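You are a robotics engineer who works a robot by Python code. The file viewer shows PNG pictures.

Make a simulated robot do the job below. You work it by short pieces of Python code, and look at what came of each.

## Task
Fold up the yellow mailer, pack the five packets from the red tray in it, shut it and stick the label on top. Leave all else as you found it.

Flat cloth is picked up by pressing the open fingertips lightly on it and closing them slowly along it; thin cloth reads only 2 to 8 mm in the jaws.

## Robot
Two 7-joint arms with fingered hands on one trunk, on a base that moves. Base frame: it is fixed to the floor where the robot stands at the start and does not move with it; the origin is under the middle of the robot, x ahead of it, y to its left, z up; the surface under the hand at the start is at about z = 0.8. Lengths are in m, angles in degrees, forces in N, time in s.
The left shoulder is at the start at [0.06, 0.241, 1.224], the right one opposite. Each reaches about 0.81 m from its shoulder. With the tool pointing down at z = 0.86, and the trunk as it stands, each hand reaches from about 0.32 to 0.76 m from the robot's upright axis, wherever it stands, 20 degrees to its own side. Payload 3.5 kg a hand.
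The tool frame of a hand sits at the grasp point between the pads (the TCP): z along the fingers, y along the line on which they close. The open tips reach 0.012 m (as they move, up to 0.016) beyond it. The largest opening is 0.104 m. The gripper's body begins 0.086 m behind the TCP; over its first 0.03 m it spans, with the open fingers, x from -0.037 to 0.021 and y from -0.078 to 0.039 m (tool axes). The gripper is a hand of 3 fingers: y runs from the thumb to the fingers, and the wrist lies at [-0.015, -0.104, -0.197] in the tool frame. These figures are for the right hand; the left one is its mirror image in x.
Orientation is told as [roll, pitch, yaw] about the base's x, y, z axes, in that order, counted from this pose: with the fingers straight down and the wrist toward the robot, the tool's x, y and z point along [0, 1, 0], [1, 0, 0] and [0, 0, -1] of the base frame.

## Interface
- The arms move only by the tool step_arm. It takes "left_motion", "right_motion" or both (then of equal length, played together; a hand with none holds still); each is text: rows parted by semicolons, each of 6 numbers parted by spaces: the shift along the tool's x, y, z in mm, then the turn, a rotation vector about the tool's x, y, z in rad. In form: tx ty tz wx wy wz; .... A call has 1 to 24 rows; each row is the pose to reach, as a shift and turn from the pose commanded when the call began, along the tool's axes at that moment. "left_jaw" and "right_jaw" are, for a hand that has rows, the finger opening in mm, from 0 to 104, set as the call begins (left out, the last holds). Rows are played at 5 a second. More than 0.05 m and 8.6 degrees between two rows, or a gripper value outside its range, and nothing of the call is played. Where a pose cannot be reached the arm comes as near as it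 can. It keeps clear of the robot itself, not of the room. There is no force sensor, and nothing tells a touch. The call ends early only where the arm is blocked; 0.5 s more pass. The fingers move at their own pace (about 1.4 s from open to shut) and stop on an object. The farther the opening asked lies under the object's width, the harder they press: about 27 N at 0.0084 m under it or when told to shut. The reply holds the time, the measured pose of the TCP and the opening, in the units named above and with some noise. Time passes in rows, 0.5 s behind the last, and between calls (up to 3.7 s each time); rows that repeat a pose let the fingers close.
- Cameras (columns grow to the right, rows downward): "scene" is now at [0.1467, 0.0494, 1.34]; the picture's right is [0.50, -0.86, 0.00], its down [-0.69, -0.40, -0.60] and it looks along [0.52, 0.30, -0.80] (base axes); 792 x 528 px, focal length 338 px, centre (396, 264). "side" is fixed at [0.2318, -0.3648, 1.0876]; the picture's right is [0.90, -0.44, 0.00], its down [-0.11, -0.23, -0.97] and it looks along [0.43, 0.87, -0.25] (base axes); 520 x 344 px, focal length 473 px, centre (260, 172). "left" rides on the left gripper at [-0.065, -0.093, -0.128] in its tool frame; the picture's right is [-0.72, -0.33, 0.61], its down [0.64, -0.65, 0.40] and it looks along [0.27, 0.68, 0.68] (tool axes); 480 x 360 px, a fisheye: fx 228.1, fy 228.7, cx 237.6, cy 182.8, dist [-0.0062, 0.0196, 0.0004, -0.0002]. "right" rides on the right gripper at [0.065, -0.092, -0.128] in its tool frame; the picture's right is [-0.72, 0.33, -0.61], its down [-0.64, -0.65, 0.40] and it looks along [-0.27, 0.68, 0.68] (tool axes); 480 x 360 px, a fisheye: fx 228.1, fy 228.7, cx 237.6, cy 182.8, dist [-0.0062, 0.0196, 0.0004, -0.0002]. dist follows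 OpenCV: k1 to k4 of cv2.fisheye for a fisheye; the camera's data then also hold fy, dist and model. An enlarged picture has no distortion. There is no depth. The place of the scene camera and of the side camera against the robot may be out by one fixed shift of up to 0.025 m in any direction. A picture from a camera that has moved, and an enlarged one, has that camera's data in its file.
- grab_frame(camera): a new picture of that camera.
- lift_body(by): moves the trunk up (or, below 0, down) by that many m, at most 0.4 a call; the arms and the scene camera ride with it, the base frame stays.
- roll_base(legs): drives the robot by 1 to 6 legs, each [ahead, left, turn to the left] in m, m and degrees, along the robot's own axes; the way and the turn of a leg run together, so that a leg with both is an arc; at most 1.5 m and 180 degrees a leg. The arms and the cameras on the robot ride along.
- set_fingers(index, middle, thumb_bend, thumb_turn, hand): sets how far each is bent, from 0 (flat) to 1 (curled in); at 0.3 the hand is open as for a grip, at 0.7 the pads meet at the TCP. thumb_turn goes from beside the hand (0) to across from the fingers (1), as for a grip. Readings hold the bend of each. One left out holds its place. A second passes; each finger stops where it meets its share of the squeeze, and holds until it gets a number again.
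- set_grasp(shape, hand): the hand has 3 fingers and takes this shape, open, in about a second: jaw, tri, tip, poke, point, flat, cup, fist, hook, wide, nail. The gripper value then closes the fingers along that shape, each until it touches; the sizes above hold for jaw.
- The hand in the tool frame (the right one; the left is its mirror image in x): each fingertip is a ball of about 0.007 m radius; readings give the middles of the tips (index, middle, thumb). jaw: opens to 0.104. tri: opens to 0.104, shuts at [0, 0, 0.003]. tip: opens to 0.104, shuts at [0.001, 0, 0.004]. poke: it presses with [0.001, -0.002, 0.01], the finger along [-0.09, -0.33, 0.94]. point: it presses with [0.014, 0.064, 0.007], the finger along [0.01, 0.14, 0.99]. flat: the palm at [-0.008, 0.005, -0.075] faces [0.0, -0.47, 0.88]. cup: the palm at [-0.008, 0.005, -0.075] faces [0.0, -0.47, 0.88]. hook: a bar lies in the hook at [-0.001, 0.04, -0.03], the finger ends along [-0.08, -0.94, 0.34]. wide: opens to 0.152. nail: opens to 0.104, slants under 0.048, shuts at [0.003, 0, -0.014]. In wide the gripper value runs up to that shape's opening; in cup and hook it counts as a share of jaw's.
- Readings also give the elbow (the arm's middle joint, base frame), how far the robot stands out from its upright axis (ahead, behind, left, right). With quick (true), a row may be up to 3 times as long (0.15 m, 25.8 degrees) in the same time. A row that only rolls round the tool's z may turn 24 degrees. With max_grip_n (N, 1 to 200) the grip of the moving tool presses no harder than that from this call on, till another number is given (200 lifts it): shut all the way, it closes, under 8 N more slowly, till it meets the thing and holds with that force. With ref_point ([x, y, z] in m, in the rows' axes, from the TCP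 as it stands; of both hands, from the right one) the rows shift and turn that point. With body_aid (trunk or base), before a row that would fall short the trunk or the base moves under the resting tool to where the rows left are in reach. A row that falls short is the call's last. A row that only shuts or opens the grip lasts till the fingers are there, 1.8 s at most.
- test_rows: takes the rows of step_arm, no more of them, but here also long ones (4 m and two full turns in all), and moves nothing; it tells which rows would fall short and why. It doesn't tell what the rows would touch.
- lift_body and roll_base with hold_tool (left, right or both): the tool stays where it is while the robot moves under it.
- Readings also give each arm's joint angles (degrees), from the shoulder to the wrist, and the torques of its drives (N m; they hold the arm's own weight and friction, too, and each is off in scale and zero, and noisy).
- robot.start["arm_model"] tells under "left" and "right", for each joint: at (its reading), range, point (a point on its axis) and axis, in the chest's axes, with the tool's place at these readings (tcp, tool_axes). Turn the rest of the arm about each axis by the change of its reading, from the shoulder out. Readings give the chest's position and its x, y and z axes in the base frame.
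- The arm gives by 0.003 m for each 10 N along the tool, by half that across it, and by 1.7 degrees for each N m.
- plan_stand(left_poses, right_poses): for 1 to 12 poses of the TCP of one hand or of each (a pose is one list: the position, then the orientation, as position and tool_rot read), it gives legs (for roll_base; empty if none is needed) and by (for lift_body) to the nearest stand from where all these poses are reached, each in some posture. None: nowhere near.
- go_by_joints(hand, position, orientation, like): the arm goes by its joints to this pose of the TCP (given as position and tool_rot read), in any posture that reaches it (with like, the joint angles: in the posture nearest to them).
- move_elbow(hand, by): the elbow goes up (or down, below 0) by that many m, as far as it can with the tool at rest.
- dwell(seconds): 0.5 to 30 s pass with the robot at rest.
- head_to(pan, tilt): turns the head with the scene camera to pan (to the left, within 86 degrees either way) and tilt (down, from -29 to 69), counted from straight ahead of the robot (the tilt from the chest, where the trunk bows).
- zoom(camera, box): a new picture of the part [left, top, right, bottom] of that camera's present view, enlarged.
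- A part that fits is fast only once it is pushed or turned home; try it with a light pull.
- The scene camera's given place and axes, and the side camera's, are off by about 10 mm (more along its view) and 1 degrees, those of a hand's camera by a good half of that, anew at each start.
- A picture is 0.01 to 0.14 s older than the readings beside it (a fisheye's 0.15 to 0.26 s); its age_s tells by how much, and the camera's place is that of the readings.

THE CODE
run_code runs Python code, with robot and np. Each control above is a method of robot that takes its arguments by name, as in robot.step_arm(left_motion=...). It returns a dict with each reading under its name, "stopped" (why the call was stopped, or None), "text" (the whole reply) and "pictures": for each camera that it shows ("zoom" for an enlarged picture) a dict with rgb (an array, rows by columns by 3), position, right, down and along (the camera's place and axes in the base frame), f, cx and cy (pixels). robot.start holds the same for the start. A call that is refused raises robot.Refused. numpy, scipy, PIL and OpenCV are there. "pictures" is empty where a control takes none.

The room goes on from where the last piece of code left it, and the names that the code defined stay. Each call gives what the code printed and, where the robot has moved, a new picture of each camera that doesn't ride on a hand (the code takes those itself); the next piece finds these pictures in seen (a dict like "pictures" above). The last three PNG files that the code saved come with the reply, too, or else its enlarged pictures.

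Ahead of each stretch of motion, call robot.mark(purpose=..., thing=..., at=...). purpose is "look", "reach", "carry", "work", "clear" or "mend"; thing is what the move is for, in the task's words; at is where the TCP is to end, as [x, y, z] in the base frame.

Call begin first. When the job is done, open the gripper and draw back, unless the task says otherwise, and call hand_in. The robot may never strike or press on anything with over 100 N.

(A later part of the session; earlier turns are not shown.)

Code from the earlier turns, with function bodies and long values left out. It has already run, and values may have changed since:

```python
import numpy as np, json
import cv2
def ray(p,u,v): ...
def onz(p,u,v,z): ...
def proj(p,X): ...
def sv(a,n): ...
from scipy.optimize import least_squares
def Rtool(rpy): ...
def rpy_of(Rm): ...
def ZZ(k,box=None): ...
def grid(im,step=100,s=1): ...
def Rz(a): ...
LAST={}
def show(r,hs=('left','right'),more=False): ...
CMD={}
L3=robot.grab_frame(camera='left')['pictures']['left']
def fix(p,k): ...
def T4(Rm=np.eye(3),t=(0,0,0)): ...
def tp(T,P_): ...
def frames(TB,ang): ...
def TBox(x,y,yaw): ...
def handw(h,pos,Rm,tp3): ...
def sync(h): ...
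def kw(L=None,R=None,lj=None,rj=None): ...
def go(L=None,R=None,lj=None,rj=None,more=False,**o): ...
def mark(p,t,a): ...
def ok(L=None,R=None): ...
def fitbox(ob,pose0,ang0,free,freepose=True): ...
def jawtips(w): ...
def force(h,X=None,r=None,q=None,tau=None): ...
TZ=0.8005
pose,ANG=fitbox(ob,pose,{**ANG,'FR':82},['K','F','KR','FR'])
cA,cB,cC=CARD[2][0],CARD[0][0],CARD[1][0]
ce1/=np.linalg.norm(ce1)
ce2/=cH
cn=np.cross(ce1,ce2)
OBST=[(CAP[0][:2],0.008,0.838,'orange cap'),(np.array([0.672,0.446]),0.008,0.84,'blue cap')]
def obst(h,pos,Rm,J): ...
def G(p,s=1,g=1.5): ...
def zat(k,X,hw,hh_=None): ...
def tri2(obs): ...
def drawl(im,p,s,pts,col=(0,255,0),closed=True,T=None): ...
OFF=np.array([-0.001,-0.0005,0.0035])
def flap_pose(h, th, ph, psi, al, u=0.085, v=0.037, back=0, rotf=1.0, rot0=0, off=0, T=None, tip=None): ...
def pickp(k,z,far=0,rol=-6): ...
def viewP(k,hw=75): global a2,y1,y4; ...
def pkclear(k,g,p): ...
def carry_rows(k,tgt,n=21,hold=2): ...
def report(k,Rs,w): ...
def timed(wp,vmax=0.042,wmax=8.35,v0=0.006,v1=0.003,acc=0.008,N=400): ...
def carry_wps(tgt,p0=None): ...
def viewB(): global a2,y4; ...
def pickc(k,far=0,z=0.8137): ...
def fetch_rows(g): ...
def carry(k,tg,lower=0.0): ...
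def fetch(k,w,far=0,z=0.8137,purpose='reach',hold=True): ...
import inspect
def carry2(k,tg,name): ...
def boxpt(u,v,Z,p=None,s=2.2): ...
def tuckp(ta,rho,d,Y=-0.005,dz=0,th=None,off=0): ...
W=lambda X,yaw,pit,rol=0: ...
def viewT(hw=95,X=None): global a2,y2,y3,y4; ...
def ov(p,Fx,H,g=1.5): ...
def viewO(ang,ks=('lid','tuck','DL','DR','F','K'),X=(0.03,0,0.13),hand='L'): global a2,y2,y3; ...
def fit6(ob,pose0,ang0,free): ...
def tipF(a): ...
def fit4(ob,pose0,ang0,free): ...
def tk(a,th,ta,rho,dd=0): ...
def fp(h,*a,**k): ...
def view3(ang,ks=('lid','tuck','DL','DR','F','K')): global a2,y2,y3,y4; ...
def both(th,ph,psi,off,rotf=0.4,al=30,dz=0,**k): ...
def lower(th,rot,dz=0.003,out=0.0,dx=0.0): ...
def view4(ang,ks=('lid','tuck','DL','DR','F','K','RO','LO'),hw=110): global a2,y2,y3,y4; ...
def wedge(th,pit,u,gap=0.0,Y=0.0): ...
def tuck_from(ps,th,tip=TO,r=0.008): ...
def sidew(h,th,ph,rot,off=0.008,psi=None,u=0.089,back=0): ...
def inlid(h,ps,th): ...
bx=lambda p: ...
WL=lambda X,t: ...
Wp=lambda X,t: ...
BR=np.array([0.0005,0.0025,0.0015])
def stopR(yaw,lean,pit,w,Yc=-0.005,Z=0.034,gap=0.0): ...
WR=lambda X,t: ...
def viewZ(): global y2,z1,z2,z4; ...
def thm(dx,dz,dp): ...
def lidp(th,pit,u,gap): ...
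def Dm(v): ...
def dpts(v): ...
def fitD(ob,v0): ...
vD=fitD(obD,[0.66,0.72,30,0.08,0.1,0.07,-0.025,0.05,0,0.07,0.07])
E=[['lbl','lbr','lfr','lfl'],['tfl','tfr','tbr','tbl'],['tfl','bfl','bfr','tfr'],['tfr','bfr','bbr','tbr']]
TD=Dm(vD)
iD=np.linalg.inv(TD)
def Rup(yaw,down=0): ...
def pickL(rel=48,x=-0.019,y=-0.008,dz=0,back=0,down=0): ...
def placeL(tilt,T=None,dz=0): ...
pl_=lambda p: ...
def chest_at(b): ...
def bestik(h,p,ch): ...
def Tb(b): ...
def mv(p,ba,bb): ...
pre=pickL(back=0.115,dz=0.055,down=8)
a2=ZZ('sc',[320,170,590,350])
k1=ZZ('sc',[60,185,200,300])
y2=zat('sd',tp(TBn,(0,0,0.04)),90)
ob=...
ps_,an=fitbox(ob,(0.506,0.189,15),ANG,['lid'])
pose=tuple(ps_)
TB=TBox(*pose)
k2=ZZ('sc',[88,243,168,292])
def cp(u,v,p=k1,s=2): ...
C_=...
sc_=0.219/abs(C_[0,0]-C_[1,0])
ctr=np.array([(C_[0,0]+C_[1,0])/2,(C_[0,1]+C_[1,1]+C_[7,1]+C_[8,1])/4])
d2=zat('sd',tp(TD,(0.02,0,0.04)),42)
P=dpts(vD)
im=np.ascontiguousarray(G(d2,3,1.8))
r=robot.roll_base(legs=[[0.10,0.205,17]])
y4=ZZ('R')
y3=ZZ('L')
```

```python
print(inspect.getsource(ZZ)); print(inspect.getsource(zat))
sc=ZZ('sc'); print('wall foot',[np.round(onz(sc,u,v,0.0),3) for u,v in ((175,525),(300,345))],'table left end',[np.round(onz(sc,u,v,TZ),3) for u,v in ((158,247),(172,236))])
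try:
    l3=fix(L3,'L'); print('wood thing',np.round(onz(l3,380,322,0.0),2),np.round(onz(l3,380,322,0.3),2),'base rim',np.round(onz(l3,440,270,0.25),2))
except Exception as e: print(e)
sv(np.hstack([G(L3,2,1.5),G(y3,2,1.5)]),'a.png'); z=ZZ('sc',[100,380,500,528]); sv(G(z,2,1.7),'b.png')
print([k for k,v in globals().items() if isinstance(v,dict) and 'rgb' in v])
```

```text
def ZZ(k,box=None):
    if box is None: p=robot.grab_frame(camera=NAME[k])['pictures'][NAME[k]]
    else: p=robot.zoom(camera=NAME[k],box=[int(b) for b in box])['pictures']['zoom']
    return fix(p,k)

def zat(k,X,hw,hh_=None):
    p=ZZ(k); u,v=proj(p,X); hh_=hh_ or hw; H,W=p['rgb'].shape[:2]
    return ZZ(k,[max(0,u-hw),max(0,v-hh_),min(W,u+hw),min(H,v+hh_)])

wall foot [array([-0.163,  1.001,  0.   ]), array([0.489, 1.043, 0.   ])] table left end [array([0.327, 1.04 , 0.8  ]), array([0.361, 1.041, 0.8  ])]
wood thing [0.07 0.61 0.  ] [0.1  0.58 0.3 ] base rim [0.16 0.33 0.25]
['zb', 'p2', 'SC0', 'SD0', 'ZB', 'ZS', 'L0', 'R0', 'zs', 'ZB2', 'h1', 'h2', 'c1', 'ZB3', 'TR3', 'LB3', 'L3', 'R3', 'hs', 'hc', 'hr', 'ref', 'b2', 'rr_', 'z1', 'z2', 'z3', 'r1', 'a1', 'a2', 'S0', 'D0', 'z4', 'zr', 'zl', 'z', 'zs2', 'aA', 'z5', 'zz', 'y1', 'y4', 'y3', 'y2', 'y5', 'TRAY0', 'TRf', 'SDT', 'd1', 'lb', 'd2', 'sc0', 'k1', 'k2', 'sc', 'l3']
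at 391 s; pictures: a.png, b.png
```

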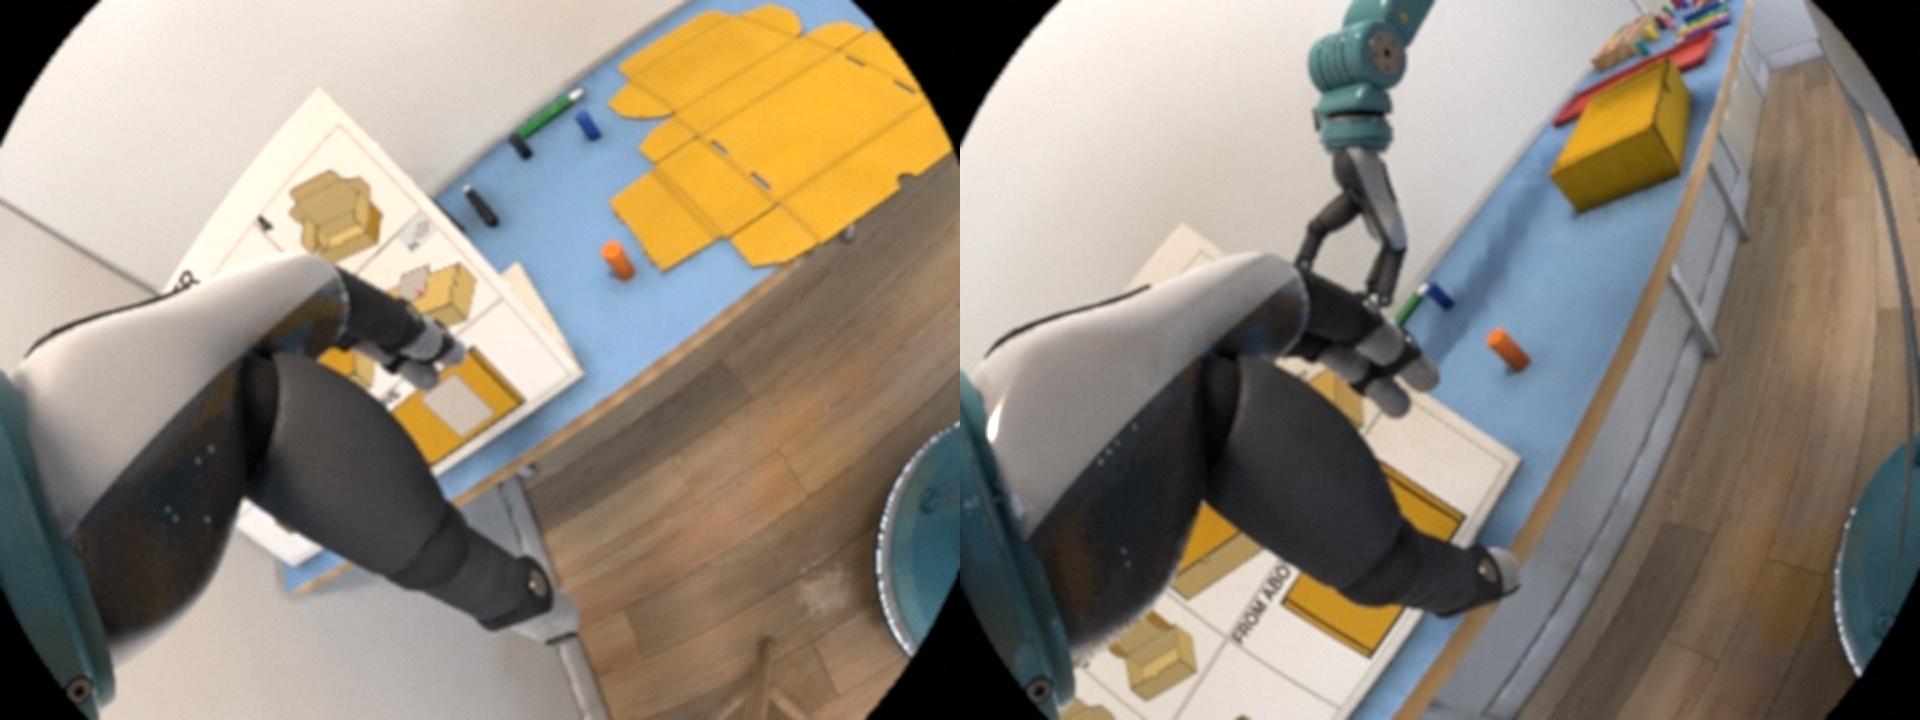

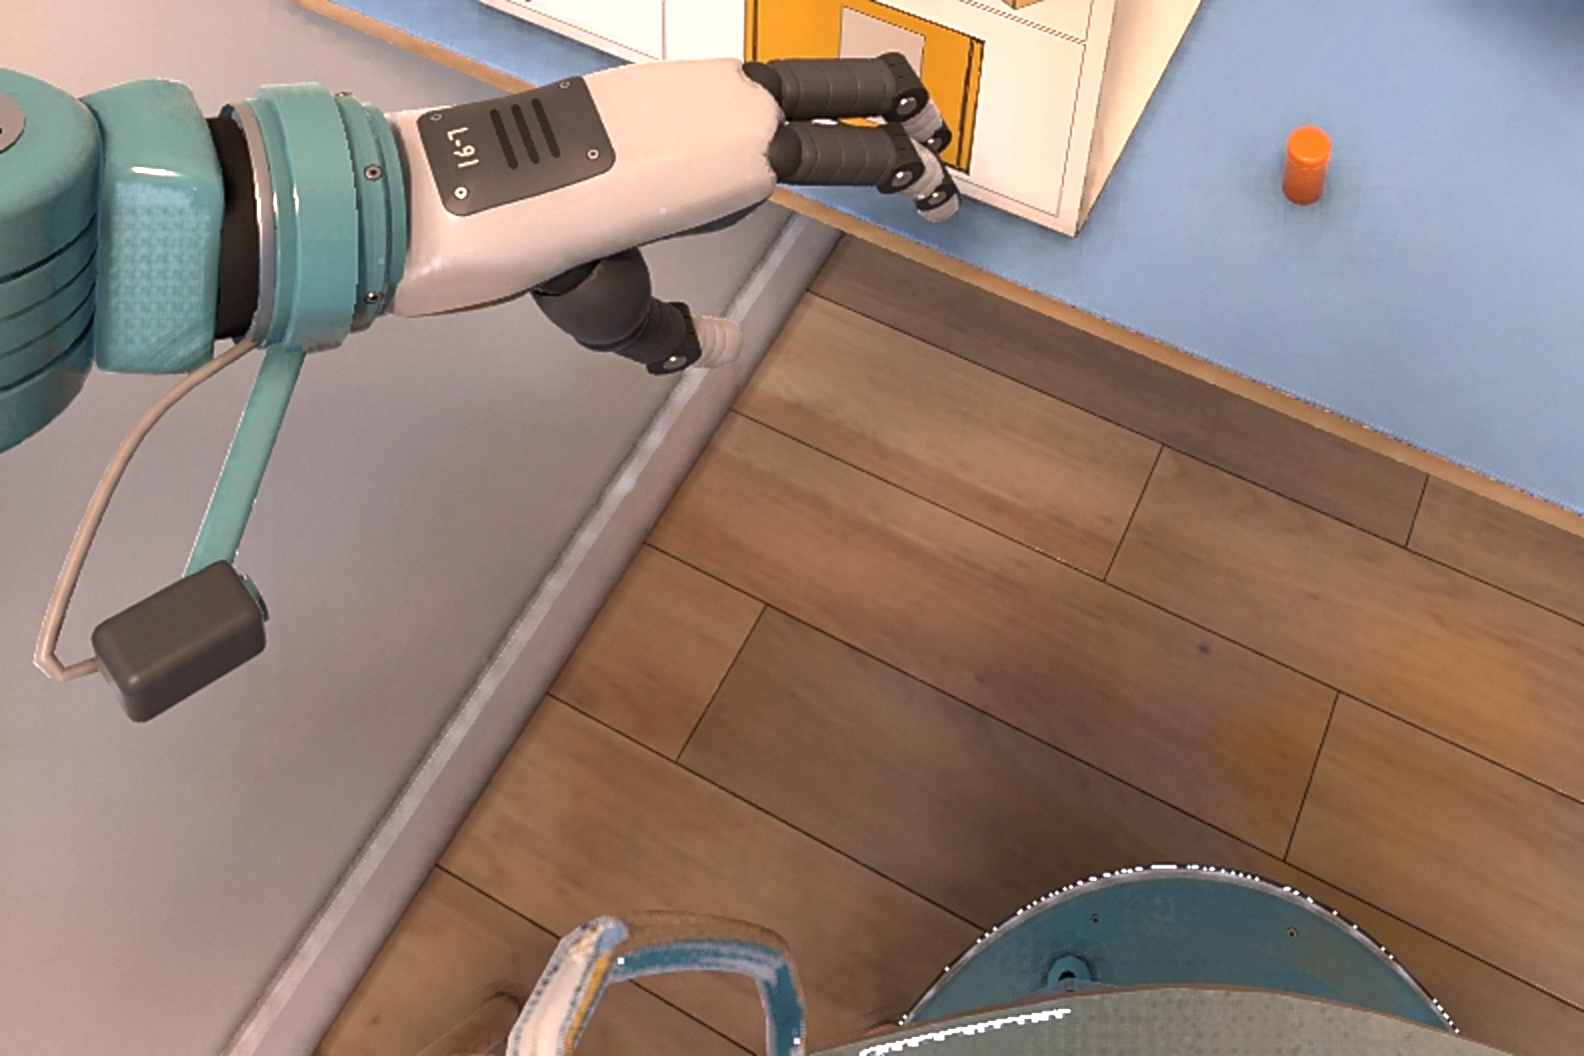

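```python
pR=ZZ('R'); pS=ZZ('sc'); pD=ZZ('sd'); pL=ZZ('L')
gp=pickL(down=2); print(gp[0], rpy_of(gp[1]))
print(vD)
sv(G(pR,3),'a.png'); sv(G(pS,2),'b.png')
```

```text
[0.63663444 0.6859392  0.87309255] [-2.54444375e-14  8.80000000e+01 -1.06886643e+02]
[ 6.50507331e-01  7.04900980e-01  2.51133575e+01  1.08619648e-01
  1.18430311e-01  7.22686962e-02 -3.29250840e-02  6.87964801e-02
  5.71270421e-04  7.61894855e-02  7.29700934e-02]
at 391 s; pictures: a.png, b.png
```

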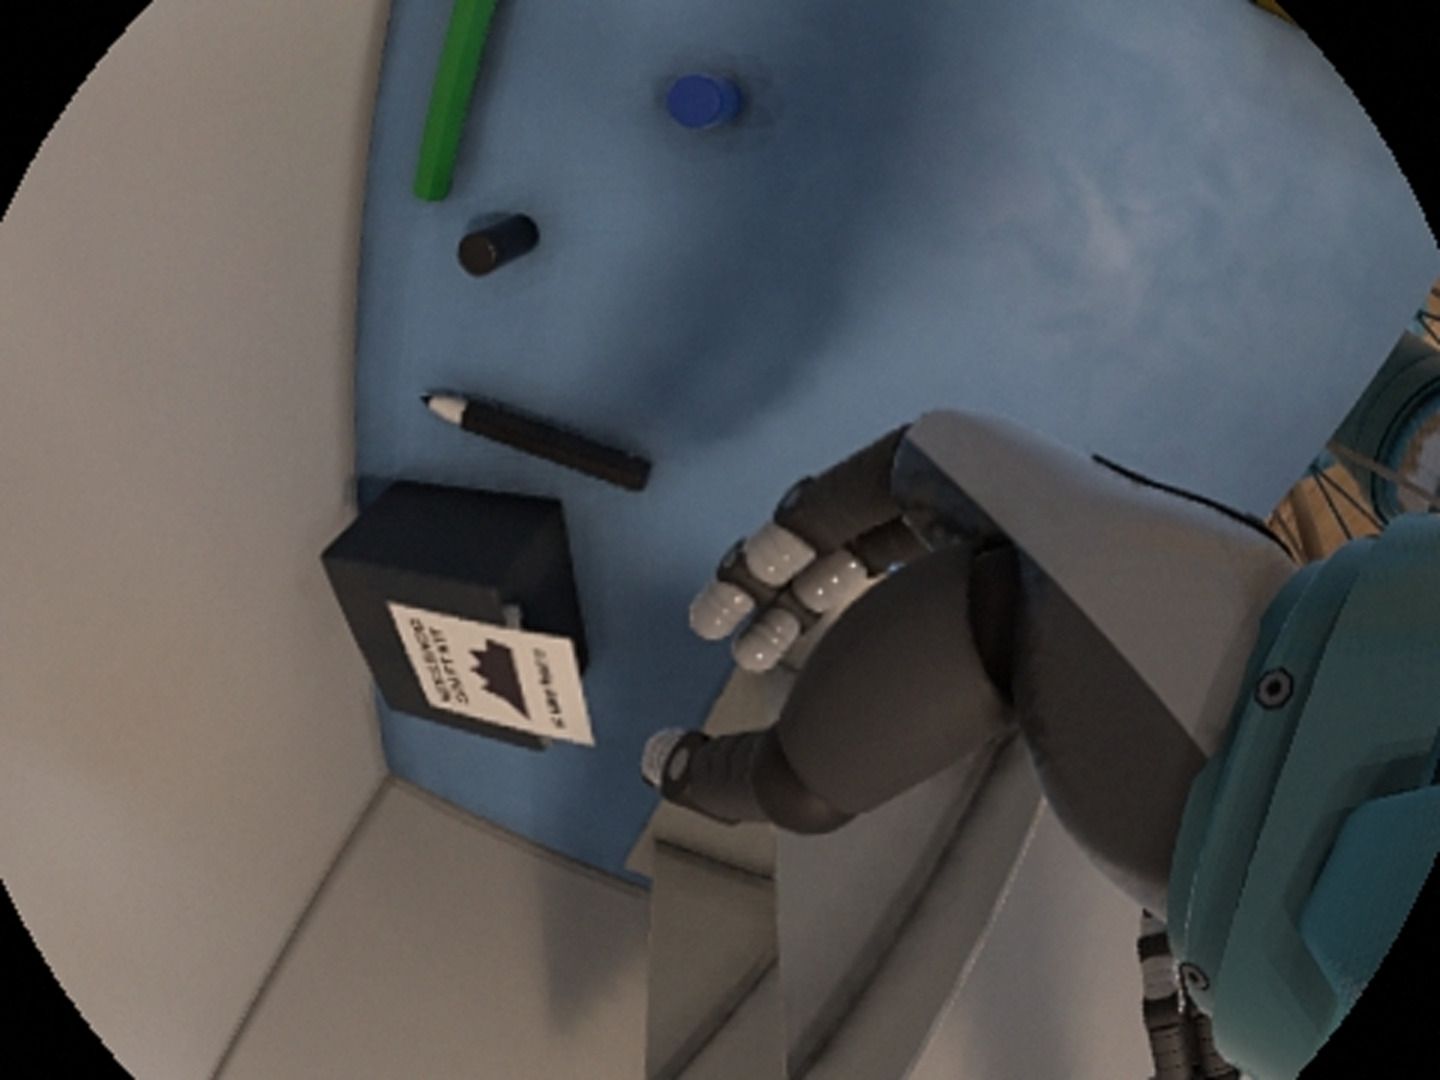

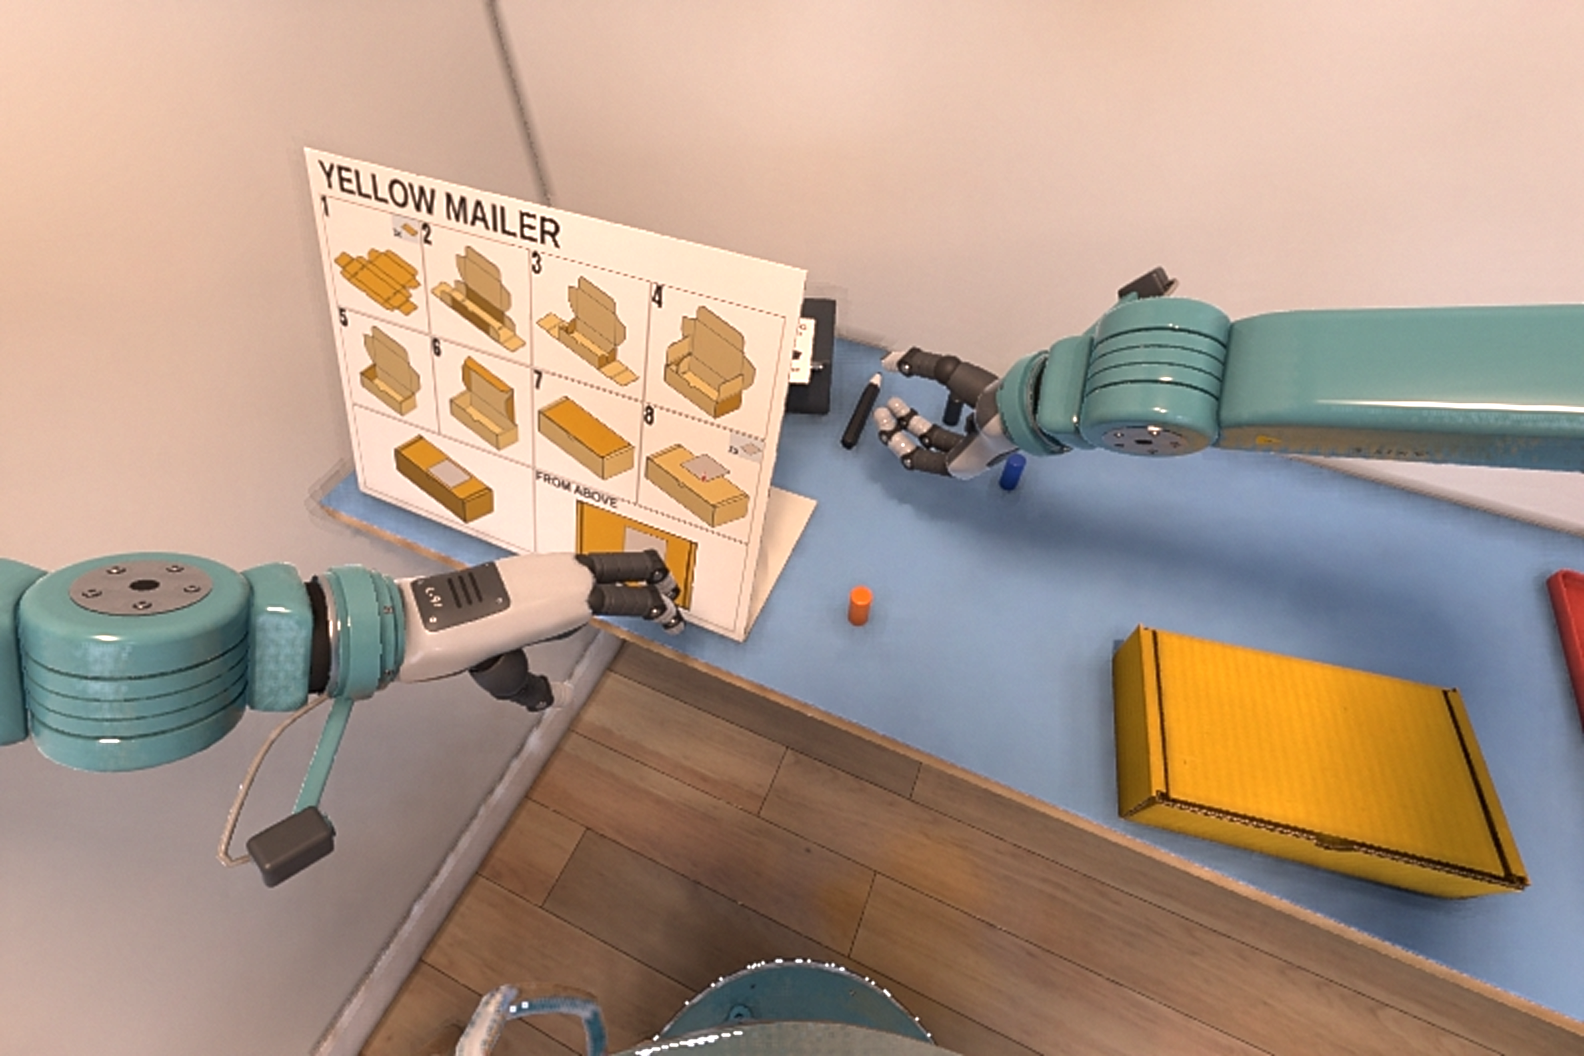

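```python
def ovD(p,s=2,g=1.8):
    im=G(p,s,g); d=dpts(vD)
    drawl(im,p,s,np.array([d[k] for k in('lfl','lfr','lbr','lbl')]),(0,255,0),True,TD)
    drawl(im,p,s,np.array([d[k] for k in('tfl','tfr','tbr','tbl')]),(255,0,0),True,TD)
    drawl(im,p,s,np.array([d[k] for k in('bfl','bfr','bbr')]),(255,0,0),False,TD)
    return im
zR=zat('R',tp(TD,(0.02,0,0.06)),60); zS=zat('sc',tp(TD,(0.02,-0.03,0.06)),45)
print(zR['rgb'].shape,zS['rgb'].shape)
sv(ovD(zR),'a.png'); sv(ovD(zS,2,1.3),'b.png')
```

```text
(480, 480, 3) (528, 792, 3)
at 391 s; pictures: a.png, b.png
```

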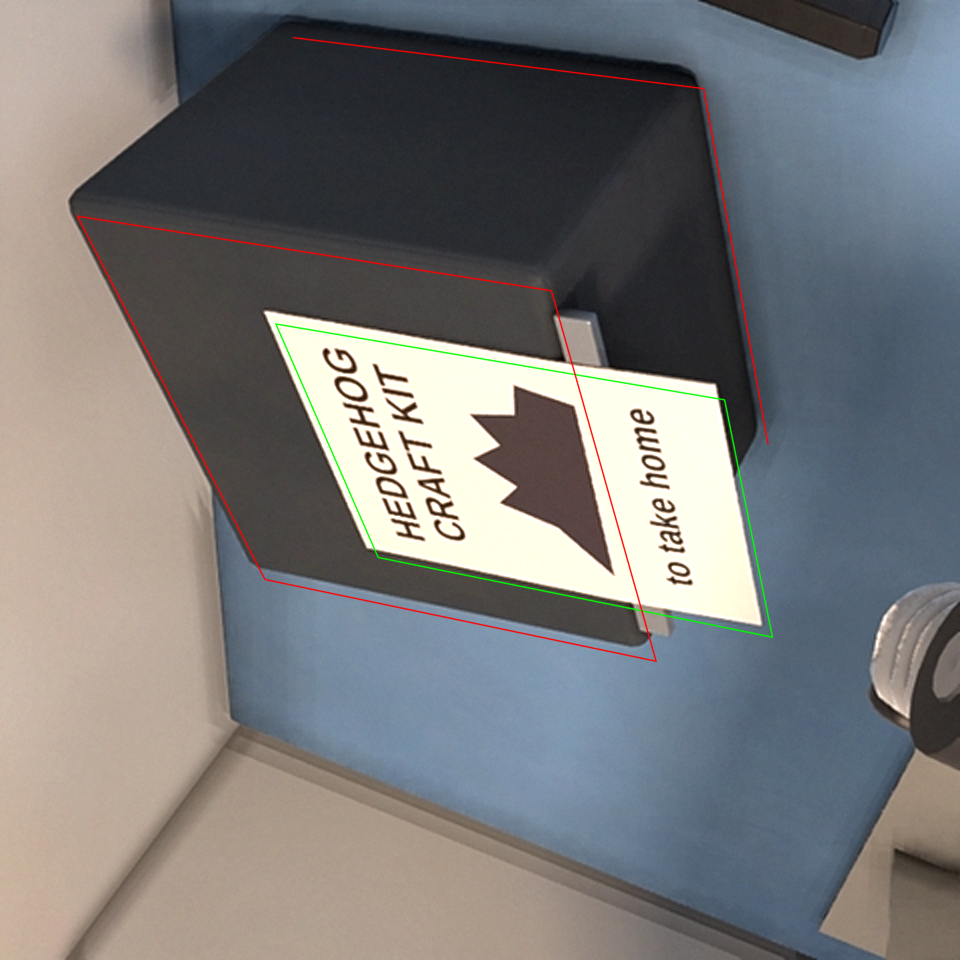

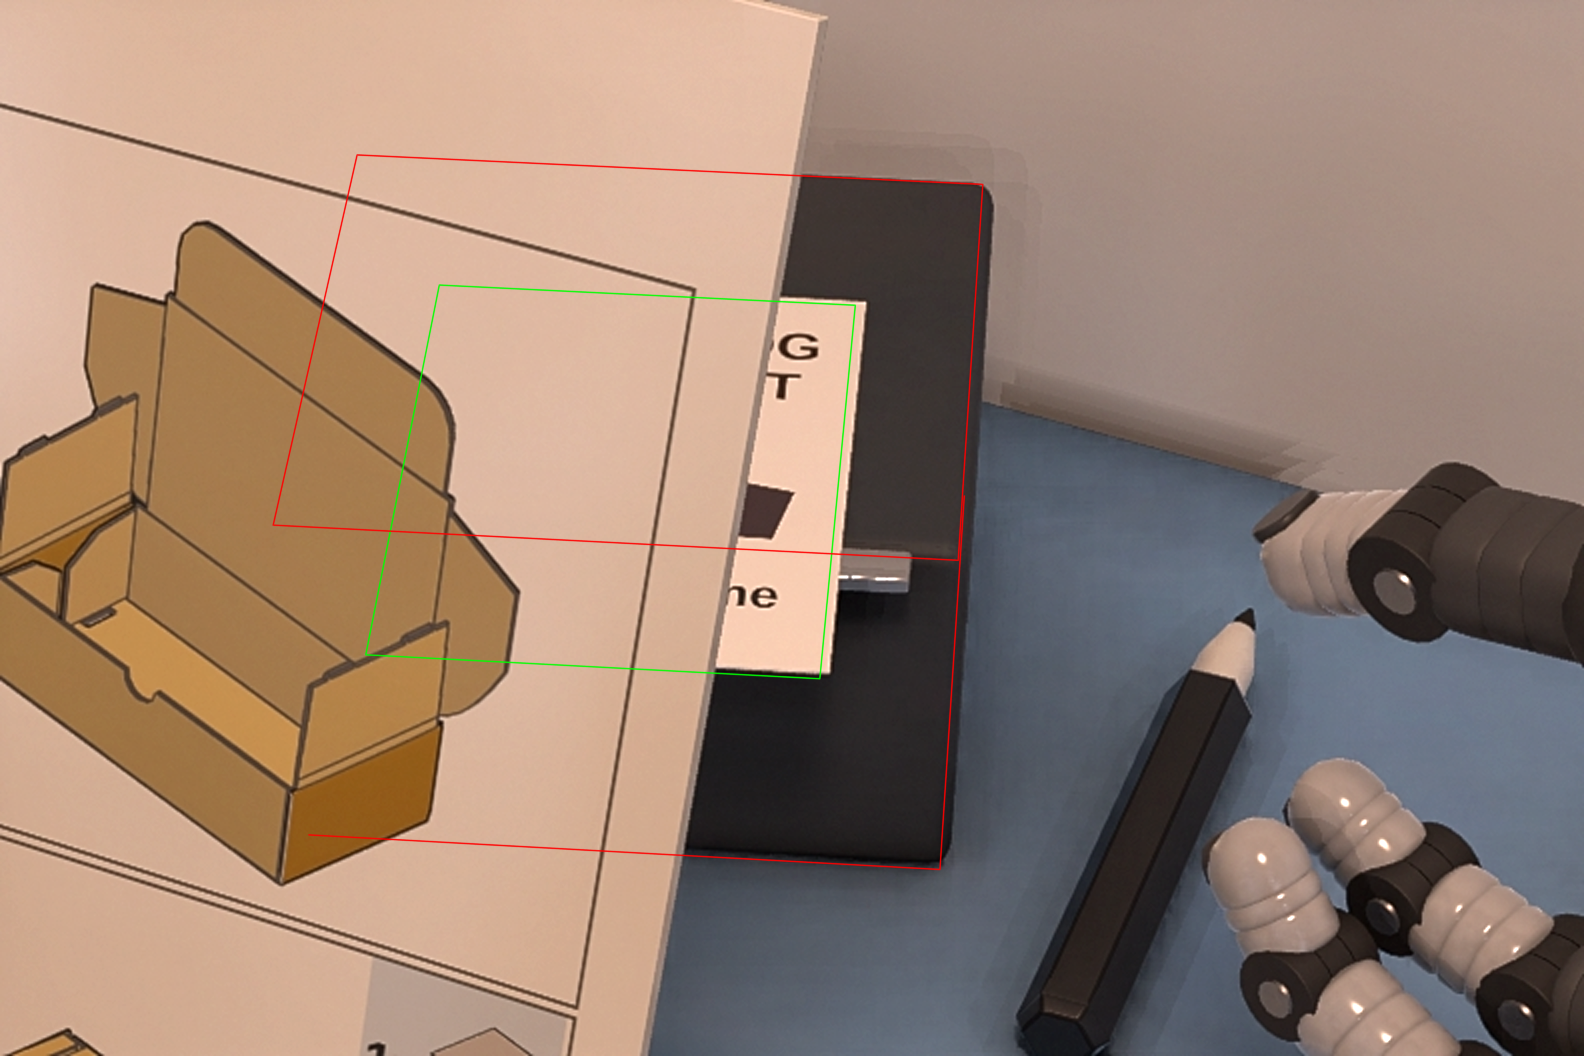

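```python
f2=lambda p,u,v:(p,(u+.5)/2-.5,(v+.5)/2-.5)
for n,a,b in(('lbr',(264,311),(866,302)),('lfr',(716,384),(830,673)),('bar_fr_top',(597,312),(909,572)),('bar_br',(555,311),(910,551))):
    r=tri2([f2(zR,*a),f2(zS,*b)]); X=r[0] if isinstance(r,tuple) else r
    print(n,r,np.round(tp(iD,X)*1000,1))
for n,a in(('lbr',(264,311)),('lfr',(716,384)),('lbl',(367,548)),('lfl',(763,626))):
    p,u,v=f2(zR,*a); print(n,np.round(tp(iD,onz(p,u,v,0.8735))*1000,1))
print(OFF, jawtips(0.032), jawtips(0.0))
```

```text
lbr (array([0.61088746, 0.42290636, 1.07378457]), array([ -9.8, -43.7, 224.7, -26.4])) [-155.6 -238.5  273.3]
lfr (array([0.63964655, 0.65638426, 0.87195558]), array([-0.4,  0.3,  0.1,  0.5])) [-30.4 -39.3  71.5]
bar_fr_top (array([0.66735722, 0.65562398, 0.87151023]), array([-1.8,  1.4,  0.6,  2.3])) [ -5.7 -51.8  71. ]
bar_br (array([0.67459367, 0.65969683, 0.87100735]), array([-0.6,  0.5,  0.2,  0.8])) [  2.6 -51.2  70.5]
lbr [ 70.3 -40.8  73. ]
lfr [-31.8 -41.5  73. ]
lbl [70.8 35.8 73. ]
lfl [-31.2  35.2  73. ]
[-0.001  -0.0005  0.0035] [[ 0.006   0.023   0.0035]
 [-0.011   0.023   0.0043]
 [ 0.     -0.0242  0.003 ]] [[ 0.006   0.007   0.0035]
 [-0.011   0.007   0.0043]
 [ 0.     -0.0082  0.003 ]]
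at 391 s; pictures: none, as the robot has not moved
```

```python
TD=TD@T4(t=(0.0013,-0.0033,0)); iD=np.linalg.inv(TD); ZL=0.0722
gp=pickL(x=-0.0195,y=-0.006,down=2)
B=lambda p:(p[0]+BR,p[1])
sync('right'); sync('left')
wp=[CMD['right'],B(pickL(x=-0.0195,y=-0.006,down=3,back=0.075,dz=0.014)),B(pickL(x=-0.0195,y=-0.006,down=2,back=0.04,dz=0.001)),B(gp)]
Rr=timed(wp,acc=0.009)
print(len(Rr),ok(None,Rr))
for p in Rr: print(np.round(p[0],4),np.round(tp(iD,p[0])*1000,1))
print(robot.test_rows(**kw(None,Rr))['text'])
```

```text
9 True
[0.5978 0.5582 0.9385] [-111.3 -107.2  138. ]
[0.6012 0.5682 0.9281] [-103.9  -99.5  127.6]
[0.6067 0.5847 0.9135] [-92.  -86.9 113. ]
[0.6144 0.6088 0.8961] [-74.7 -68.4  95.6]
[0.6222 0.634  0.8813] [-57.1 -48.9  80.8]
[0.6288 0.6559 0.8755] [-41.8 -31.8  75. ]
[0.6338 0.6725 0.8742] [-30.1 -18.9  73.7]
[0.637  0.6831 0.8739] [-22.7 -10.7  73.4]
[0.6384 0.6876 0.8738] [-19.6  -7.2  73.3]
every row is in reach
right fingertips at the last pose, as now bent (base frame): [[0.643, 0.688, 0.851], [0.627, 0.693, 0.85], [0.638, 0.691, 0.897]]
at 391 s; pictures: scene, side
```

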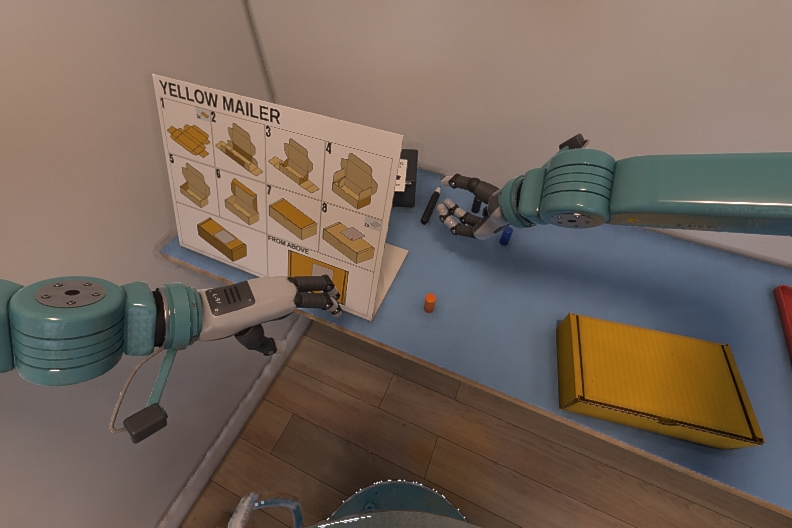

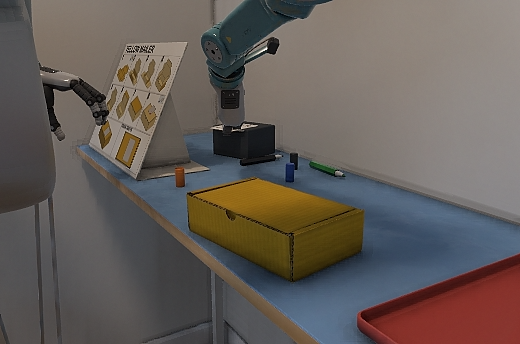

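```python
print(OBST)
def clrD(pose,J):
    Pw,rad,nm=handw('right',pose[0],pose[1],J); Q=tp(iD,Pw)
    def bd(Q,lo,hi): return np.linalg.norm(np.maximum(np.maximum(np.array(lo)-Q,Q-np.array(hi)),0),axis=1)-rad
    a=bd(Q,(0,-.0592,0),(.109,.0592,.0715)); b=bd(Q,(-.007,-.049,.067),(0,.049,.0715)); c=bd(Q,(-.033,-.0375,ZL),(.069,.0387,ZL))
    e=Pw[:,2]-TZ-rad
    pa,pb=np.array([0.655,0.607,TZ+.0075]),np.array([0.80,0.60,TZ+.0075]); t=np.clip((Pw-pa)@(pb-pa)/np.sum((pb-pa)**2),0,1); d=np.linalg.norm(Pw-pa-t[:,None]*(pb-pa),axis=1)-rad-0.009
    return {k:(round(1000*x.min()),nm[x.argmin()]) for k,x in(('disp',a),('bar',b),('label',c),('table',e),('pencil',d))}
for p in Rr: 
    p=(p[0]-BR,p[1]); print(clrD(p,jawtips(0.032)),obst('right',p[0],p[1],jawtips(0.032)))
print(clrD(gp,jawtips(0.0)))
```

```text
[(array([0.4667972 , 0.51210721]), 0.008, 0.838, 'orange cap'), (array([0.672, 0.446]), 0.008, 0.84, 'blue cap')]
{'disp': (121, np.str_('index')), 'bar': (120, np.str_('index')), 'label': (107, np.str_('index')), 'table': (85, np.str_('middle1')), 'pencil': (113, np.str_('index'))} {'orange cap': 102, 'blue cap': 103, 'card': 119}
{'disp': (108, np.str_('index')), 'bar': (107, np.str_('index')), 'label': (93, np.str_('index')), 'table': (74, np.str_('middle1')), 'pencil': (99, np.str_('index'))} {'orange cap': 98, 'blue cap': 96, 'card': 122}
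{'disp': (89, np.str_('index')), 'bar': (86, np.str_('index')), 'label': (72, np.str_('index')), 'table': (59, np.str_('middle1')), 'pencil': (79, np.str_('index'))} {'orange cap': 91, 'blue cap': 89, 'card': 115}
{'disp': (65, np.str_('index')), 'bar': (61, np.str_('index')), 'label': (45, np.str_('index')), 'table': (40, np.str_('middle1')), 'pencil': (55, np.str_('index'))} {'orange cap': 91, 'blue cap': 90, 'card': 107}
{'disp': (45, np.str_('index')), 'bar': (40, np.str_('index')), 'label': (23, np.str_('index')), 'table': (25, np.str_('middle1')), 'pencil': (33, np.str_('index'))} {'orange cap': 100, 'blue cap': 102, 'card': 99}
{'disp': (30, np.str_('index')), 'bar': (27, np.str_('index')), 'label': (15, np.str_('index')), 'table': (18, np.str_('middle1')), 'pencil': (24, np.str_('index1'))} {'orange cap': 109, 'blue cap': 114, 'card': 91}
{'disp': (18, np.str_('index')), 'bar': (19, np.str_('index')), 'label': (16, np.str_('index')), 'table': (17, np.str_('middle1')), 'pencil': (24, np.str_('index1'))} {'orange cap': 114, 'blue cap': 125, 'card': 84}
{'disp': (11, np.str_('index')), 'bar': (14, np.str_('index')), 'label': (16, np.str_('index')), 'table': (17, np.str_('middle1')), 'pencil': (24, np.str_('index1'))} {'orange cap': 117, 'blue cap': 129, 'card': 79}
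{'disp': (8, np.str_('index')), 'bar': (13, np.str_('index')), 'label': (16, np.str_('index')), 'table': (17, np.str_('middle1')), 'pencil': (24, np.str_('index1'))} {'orange cap': 119, 'blue cap': 130, 'card': 77}
{'disp': (7, np.str_('index')), 'bar': (1, np.str_('index')), 'label': (0, np.str_('index')), 'table': (30, np.str_('middle1')), 'pencil': (26, np.str_('index1'))}
at 391 s; pictures: none, as the robot has not moved
```

```python
gp=pickL(x=-0.0205,y=-0.006,down=2)
wp=[CMD['right'],B(pickL(x=-0.0205,y=-0.006,down=3,back=0.075,dz=0.014)),B(pickL(x=-0.0205,y=-0.006,down=2,back=0.04,dz=0.001)),B(gp)]
Rr=timed(wp,acc=0.009)
if ok(None,Rr):
    mark('reach','label',gp[0]); r=go(None,Rr,more=True)
    print(np.round(tp(iD,np.array(LAST['right_position']))*1000,1), force('right'))
    zR=zat('R',tp(TD,(0.01,0,0.06)),85); zS=zat('sc',tp(TD,(0.0,-0.03,0.06)),45); zD=zat('sd',tp(TD,(0,0,0.06)),45)
    sv(ovD(zR),'a.png'); sv(ovD(zS,2,1.3),'b.png'); sv(ovD(zD,2,1.8),'c.png')
```

```text
t 392.9 stopped: None
left: p[0.2999, 0.6171, 0.9147] r[0.0, -20.2, -28.6] w0.0693 b[0.43, 0.43, 0.44, 0.99] q[93.5, 69.3, -129.3, 138.9, -8.8, -21.1, 74.9] dev mm [-0.1 -0.3  0.1] deg [0. 0. 0.]
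   tips(tool) [[-0.0057, 0.0429, 0.0041], [0.0109, 0.0422, 0.0038], [-0.0002, -0.0438, 0.0031]] tau [5.74, 0.78, 4.37, 3.11, -0.21, 0.31, 0.01] elbow [-0.0094, 0.8823, 1.1967]
right: p[0.6367, 0.6865, 0.875] r[0.5, 88.1, -106.4] w0.0325 b[0.58, 0.57, 0.57, 1.0] q[86.7, 1.4, -132.7, 51.3, -102.9, -0.2, 34.4] dev mm [-0.8 -0.7  1.2] deg [ 0.1 -0.  -0. ]
   tips(tool) [[0.0067, 0.0229, 0.0038], [-0.011, 0.0243, 0.0038], [0.0, -0.0228, 0.0035]] tau [17.11, 0.58, 4.02, -1.54, -0.13, -0.5, 0.17] elbow [0.4768, 0.2984, 1.1521]
[-21.6  -7.5  74.5] [ 2.1  4.6 -0.9]
at 393 s; pictures: scene, side, a.png, b.png, c.png
```

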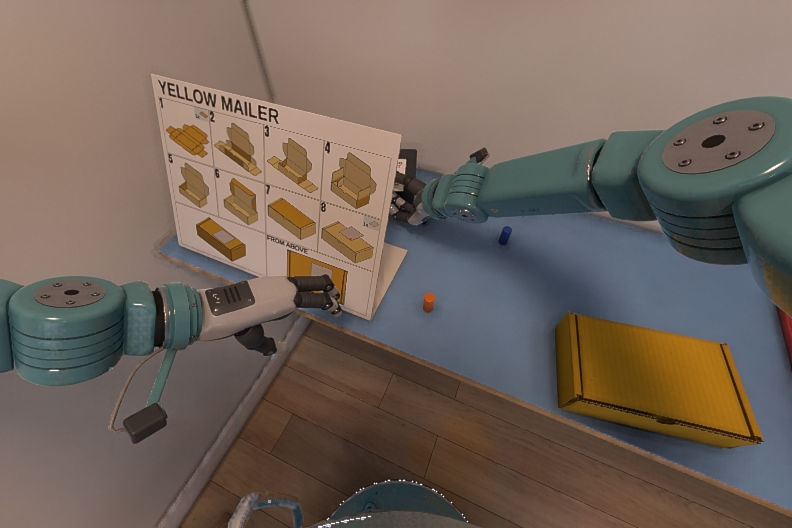

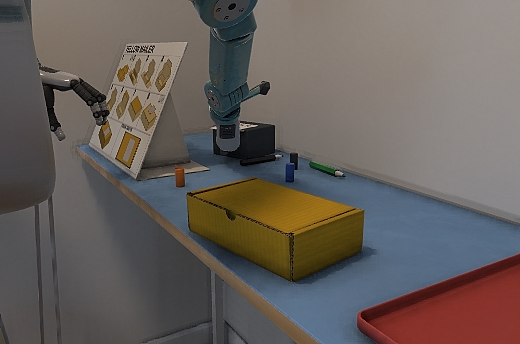

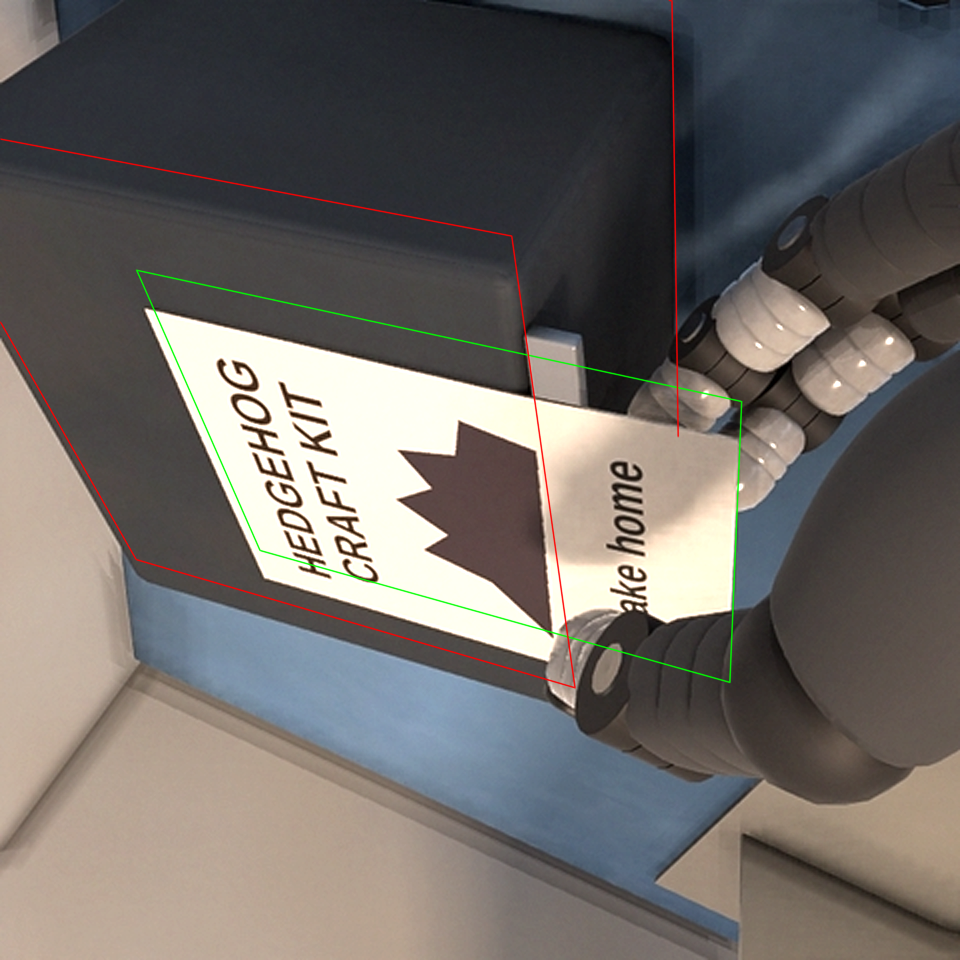

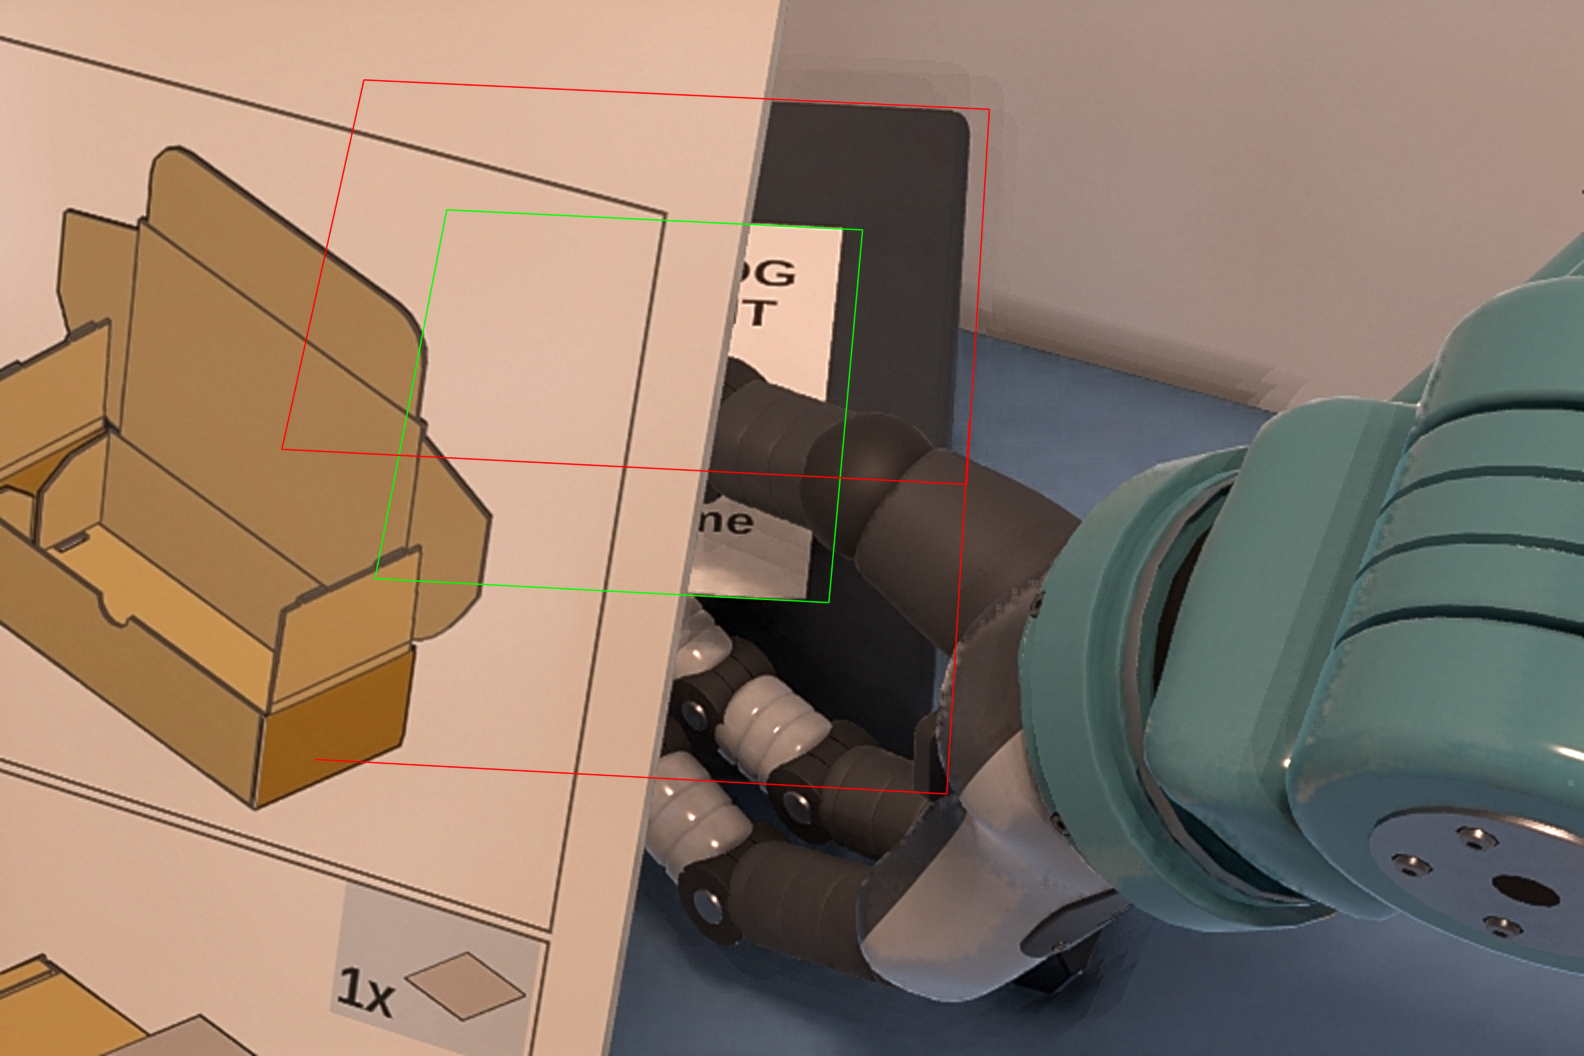

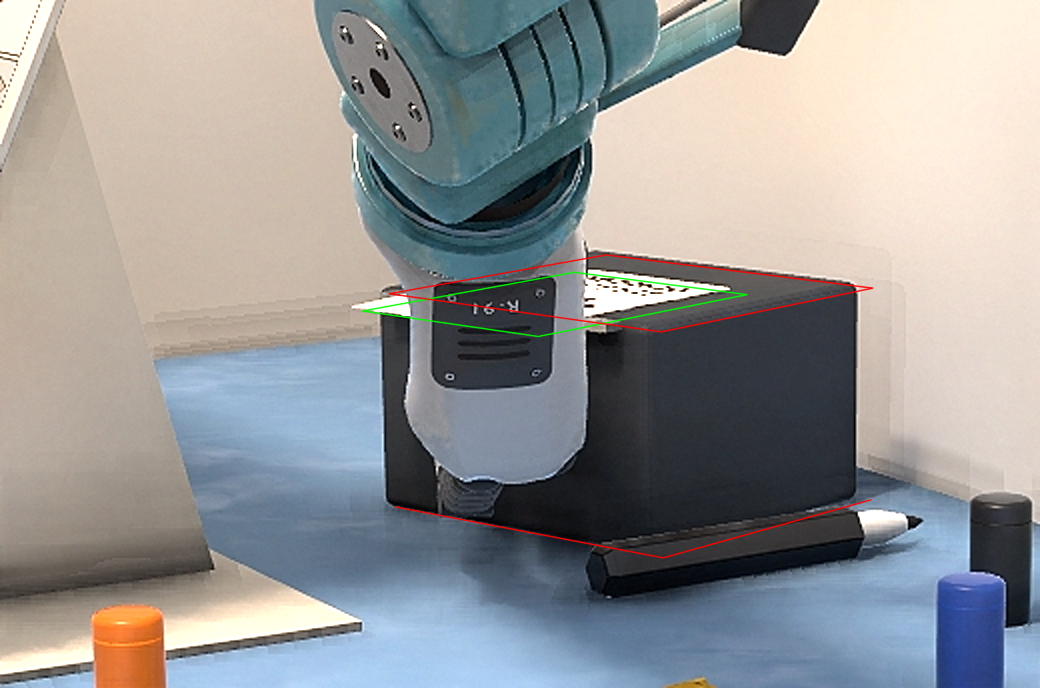

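```python
def tri3(obs,X0):
    def f(X): return np.concatenate([(proj(p,X)-[u,v])/p['f']*np.linalg.norm(X0-p['position'])*1000 for p,u,v in obs])
    s=least_squares(f,X0,x_scale=.001); return s.x,np.round(s.fun,1)
X0=tp(TD,(0.02,0,0.07))
for n,ob in(('lbr',[f2(zR,146,309),f2(zS,842,229)]),('lbr3',[f2(zR,146,309),f2(zS,842,229),f2(zD,730,289)]),('lfr',[f2(zR,738,437),f2(zS,806,599)])):
    X,res=tri3(ob,X0); print(n,np.round(tp(iD,X)*1000,1),res)
# single-view PnP with the known label size
def lab(v): 
    T=TD@T4(Rz(v[3]),v[:3]); return tp(T,np.array([(0.1016,-.0381,0),(0.1016,.0381,0),(0,-.0381,0)]))
obs=np.array([f2(zR,146,309)[1:],f2(zR,265,577)[1:],f2(zR,738,437)[1:]])
s=least_squares(lambda v:(proj(zR,lab(v))-obs).ravel(),[-0.033,0,0.072,0],x_scale=[.001,.001,.001,1]); print(np.round(s.x[:3]*1000,1),s.x[3],np.round(s.fun,1))
im=ovD(zR); 
Pt=np.array(LAST['right_position'])+np.array(LAST['right_fingertips'])@Rtool(LAST['right_tool_rot']).T
for X in Pt:
    u,v=(proj(zR,X)+.5)*2-.5; cv2.circle(im,(int(u),int(v)),int(0.007*zR['f']*2/np.linalg.norm(X-zR['position'])),(255,0,255),1)
sv(im,'a.png')
```

```text
lbr [ 64.5 -34.   77. ] [ 0.7 -0.4 -0.  -0.9]
lbr3 [ 65.7 -33.3  75.6] [ 0.8 -1.1 -0.7 -0.5  0.2 -0.9]
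lfr [-33.7 -33.4  75.2] [ 0.7 -0.6 -0.5 -1. ]
[-33.3   6.6  74.6] 0.4631218056554001 [-0.6 -0.5  1.  -0.2 -0.2  0.6]
at 393 s; pictures: a.png
```

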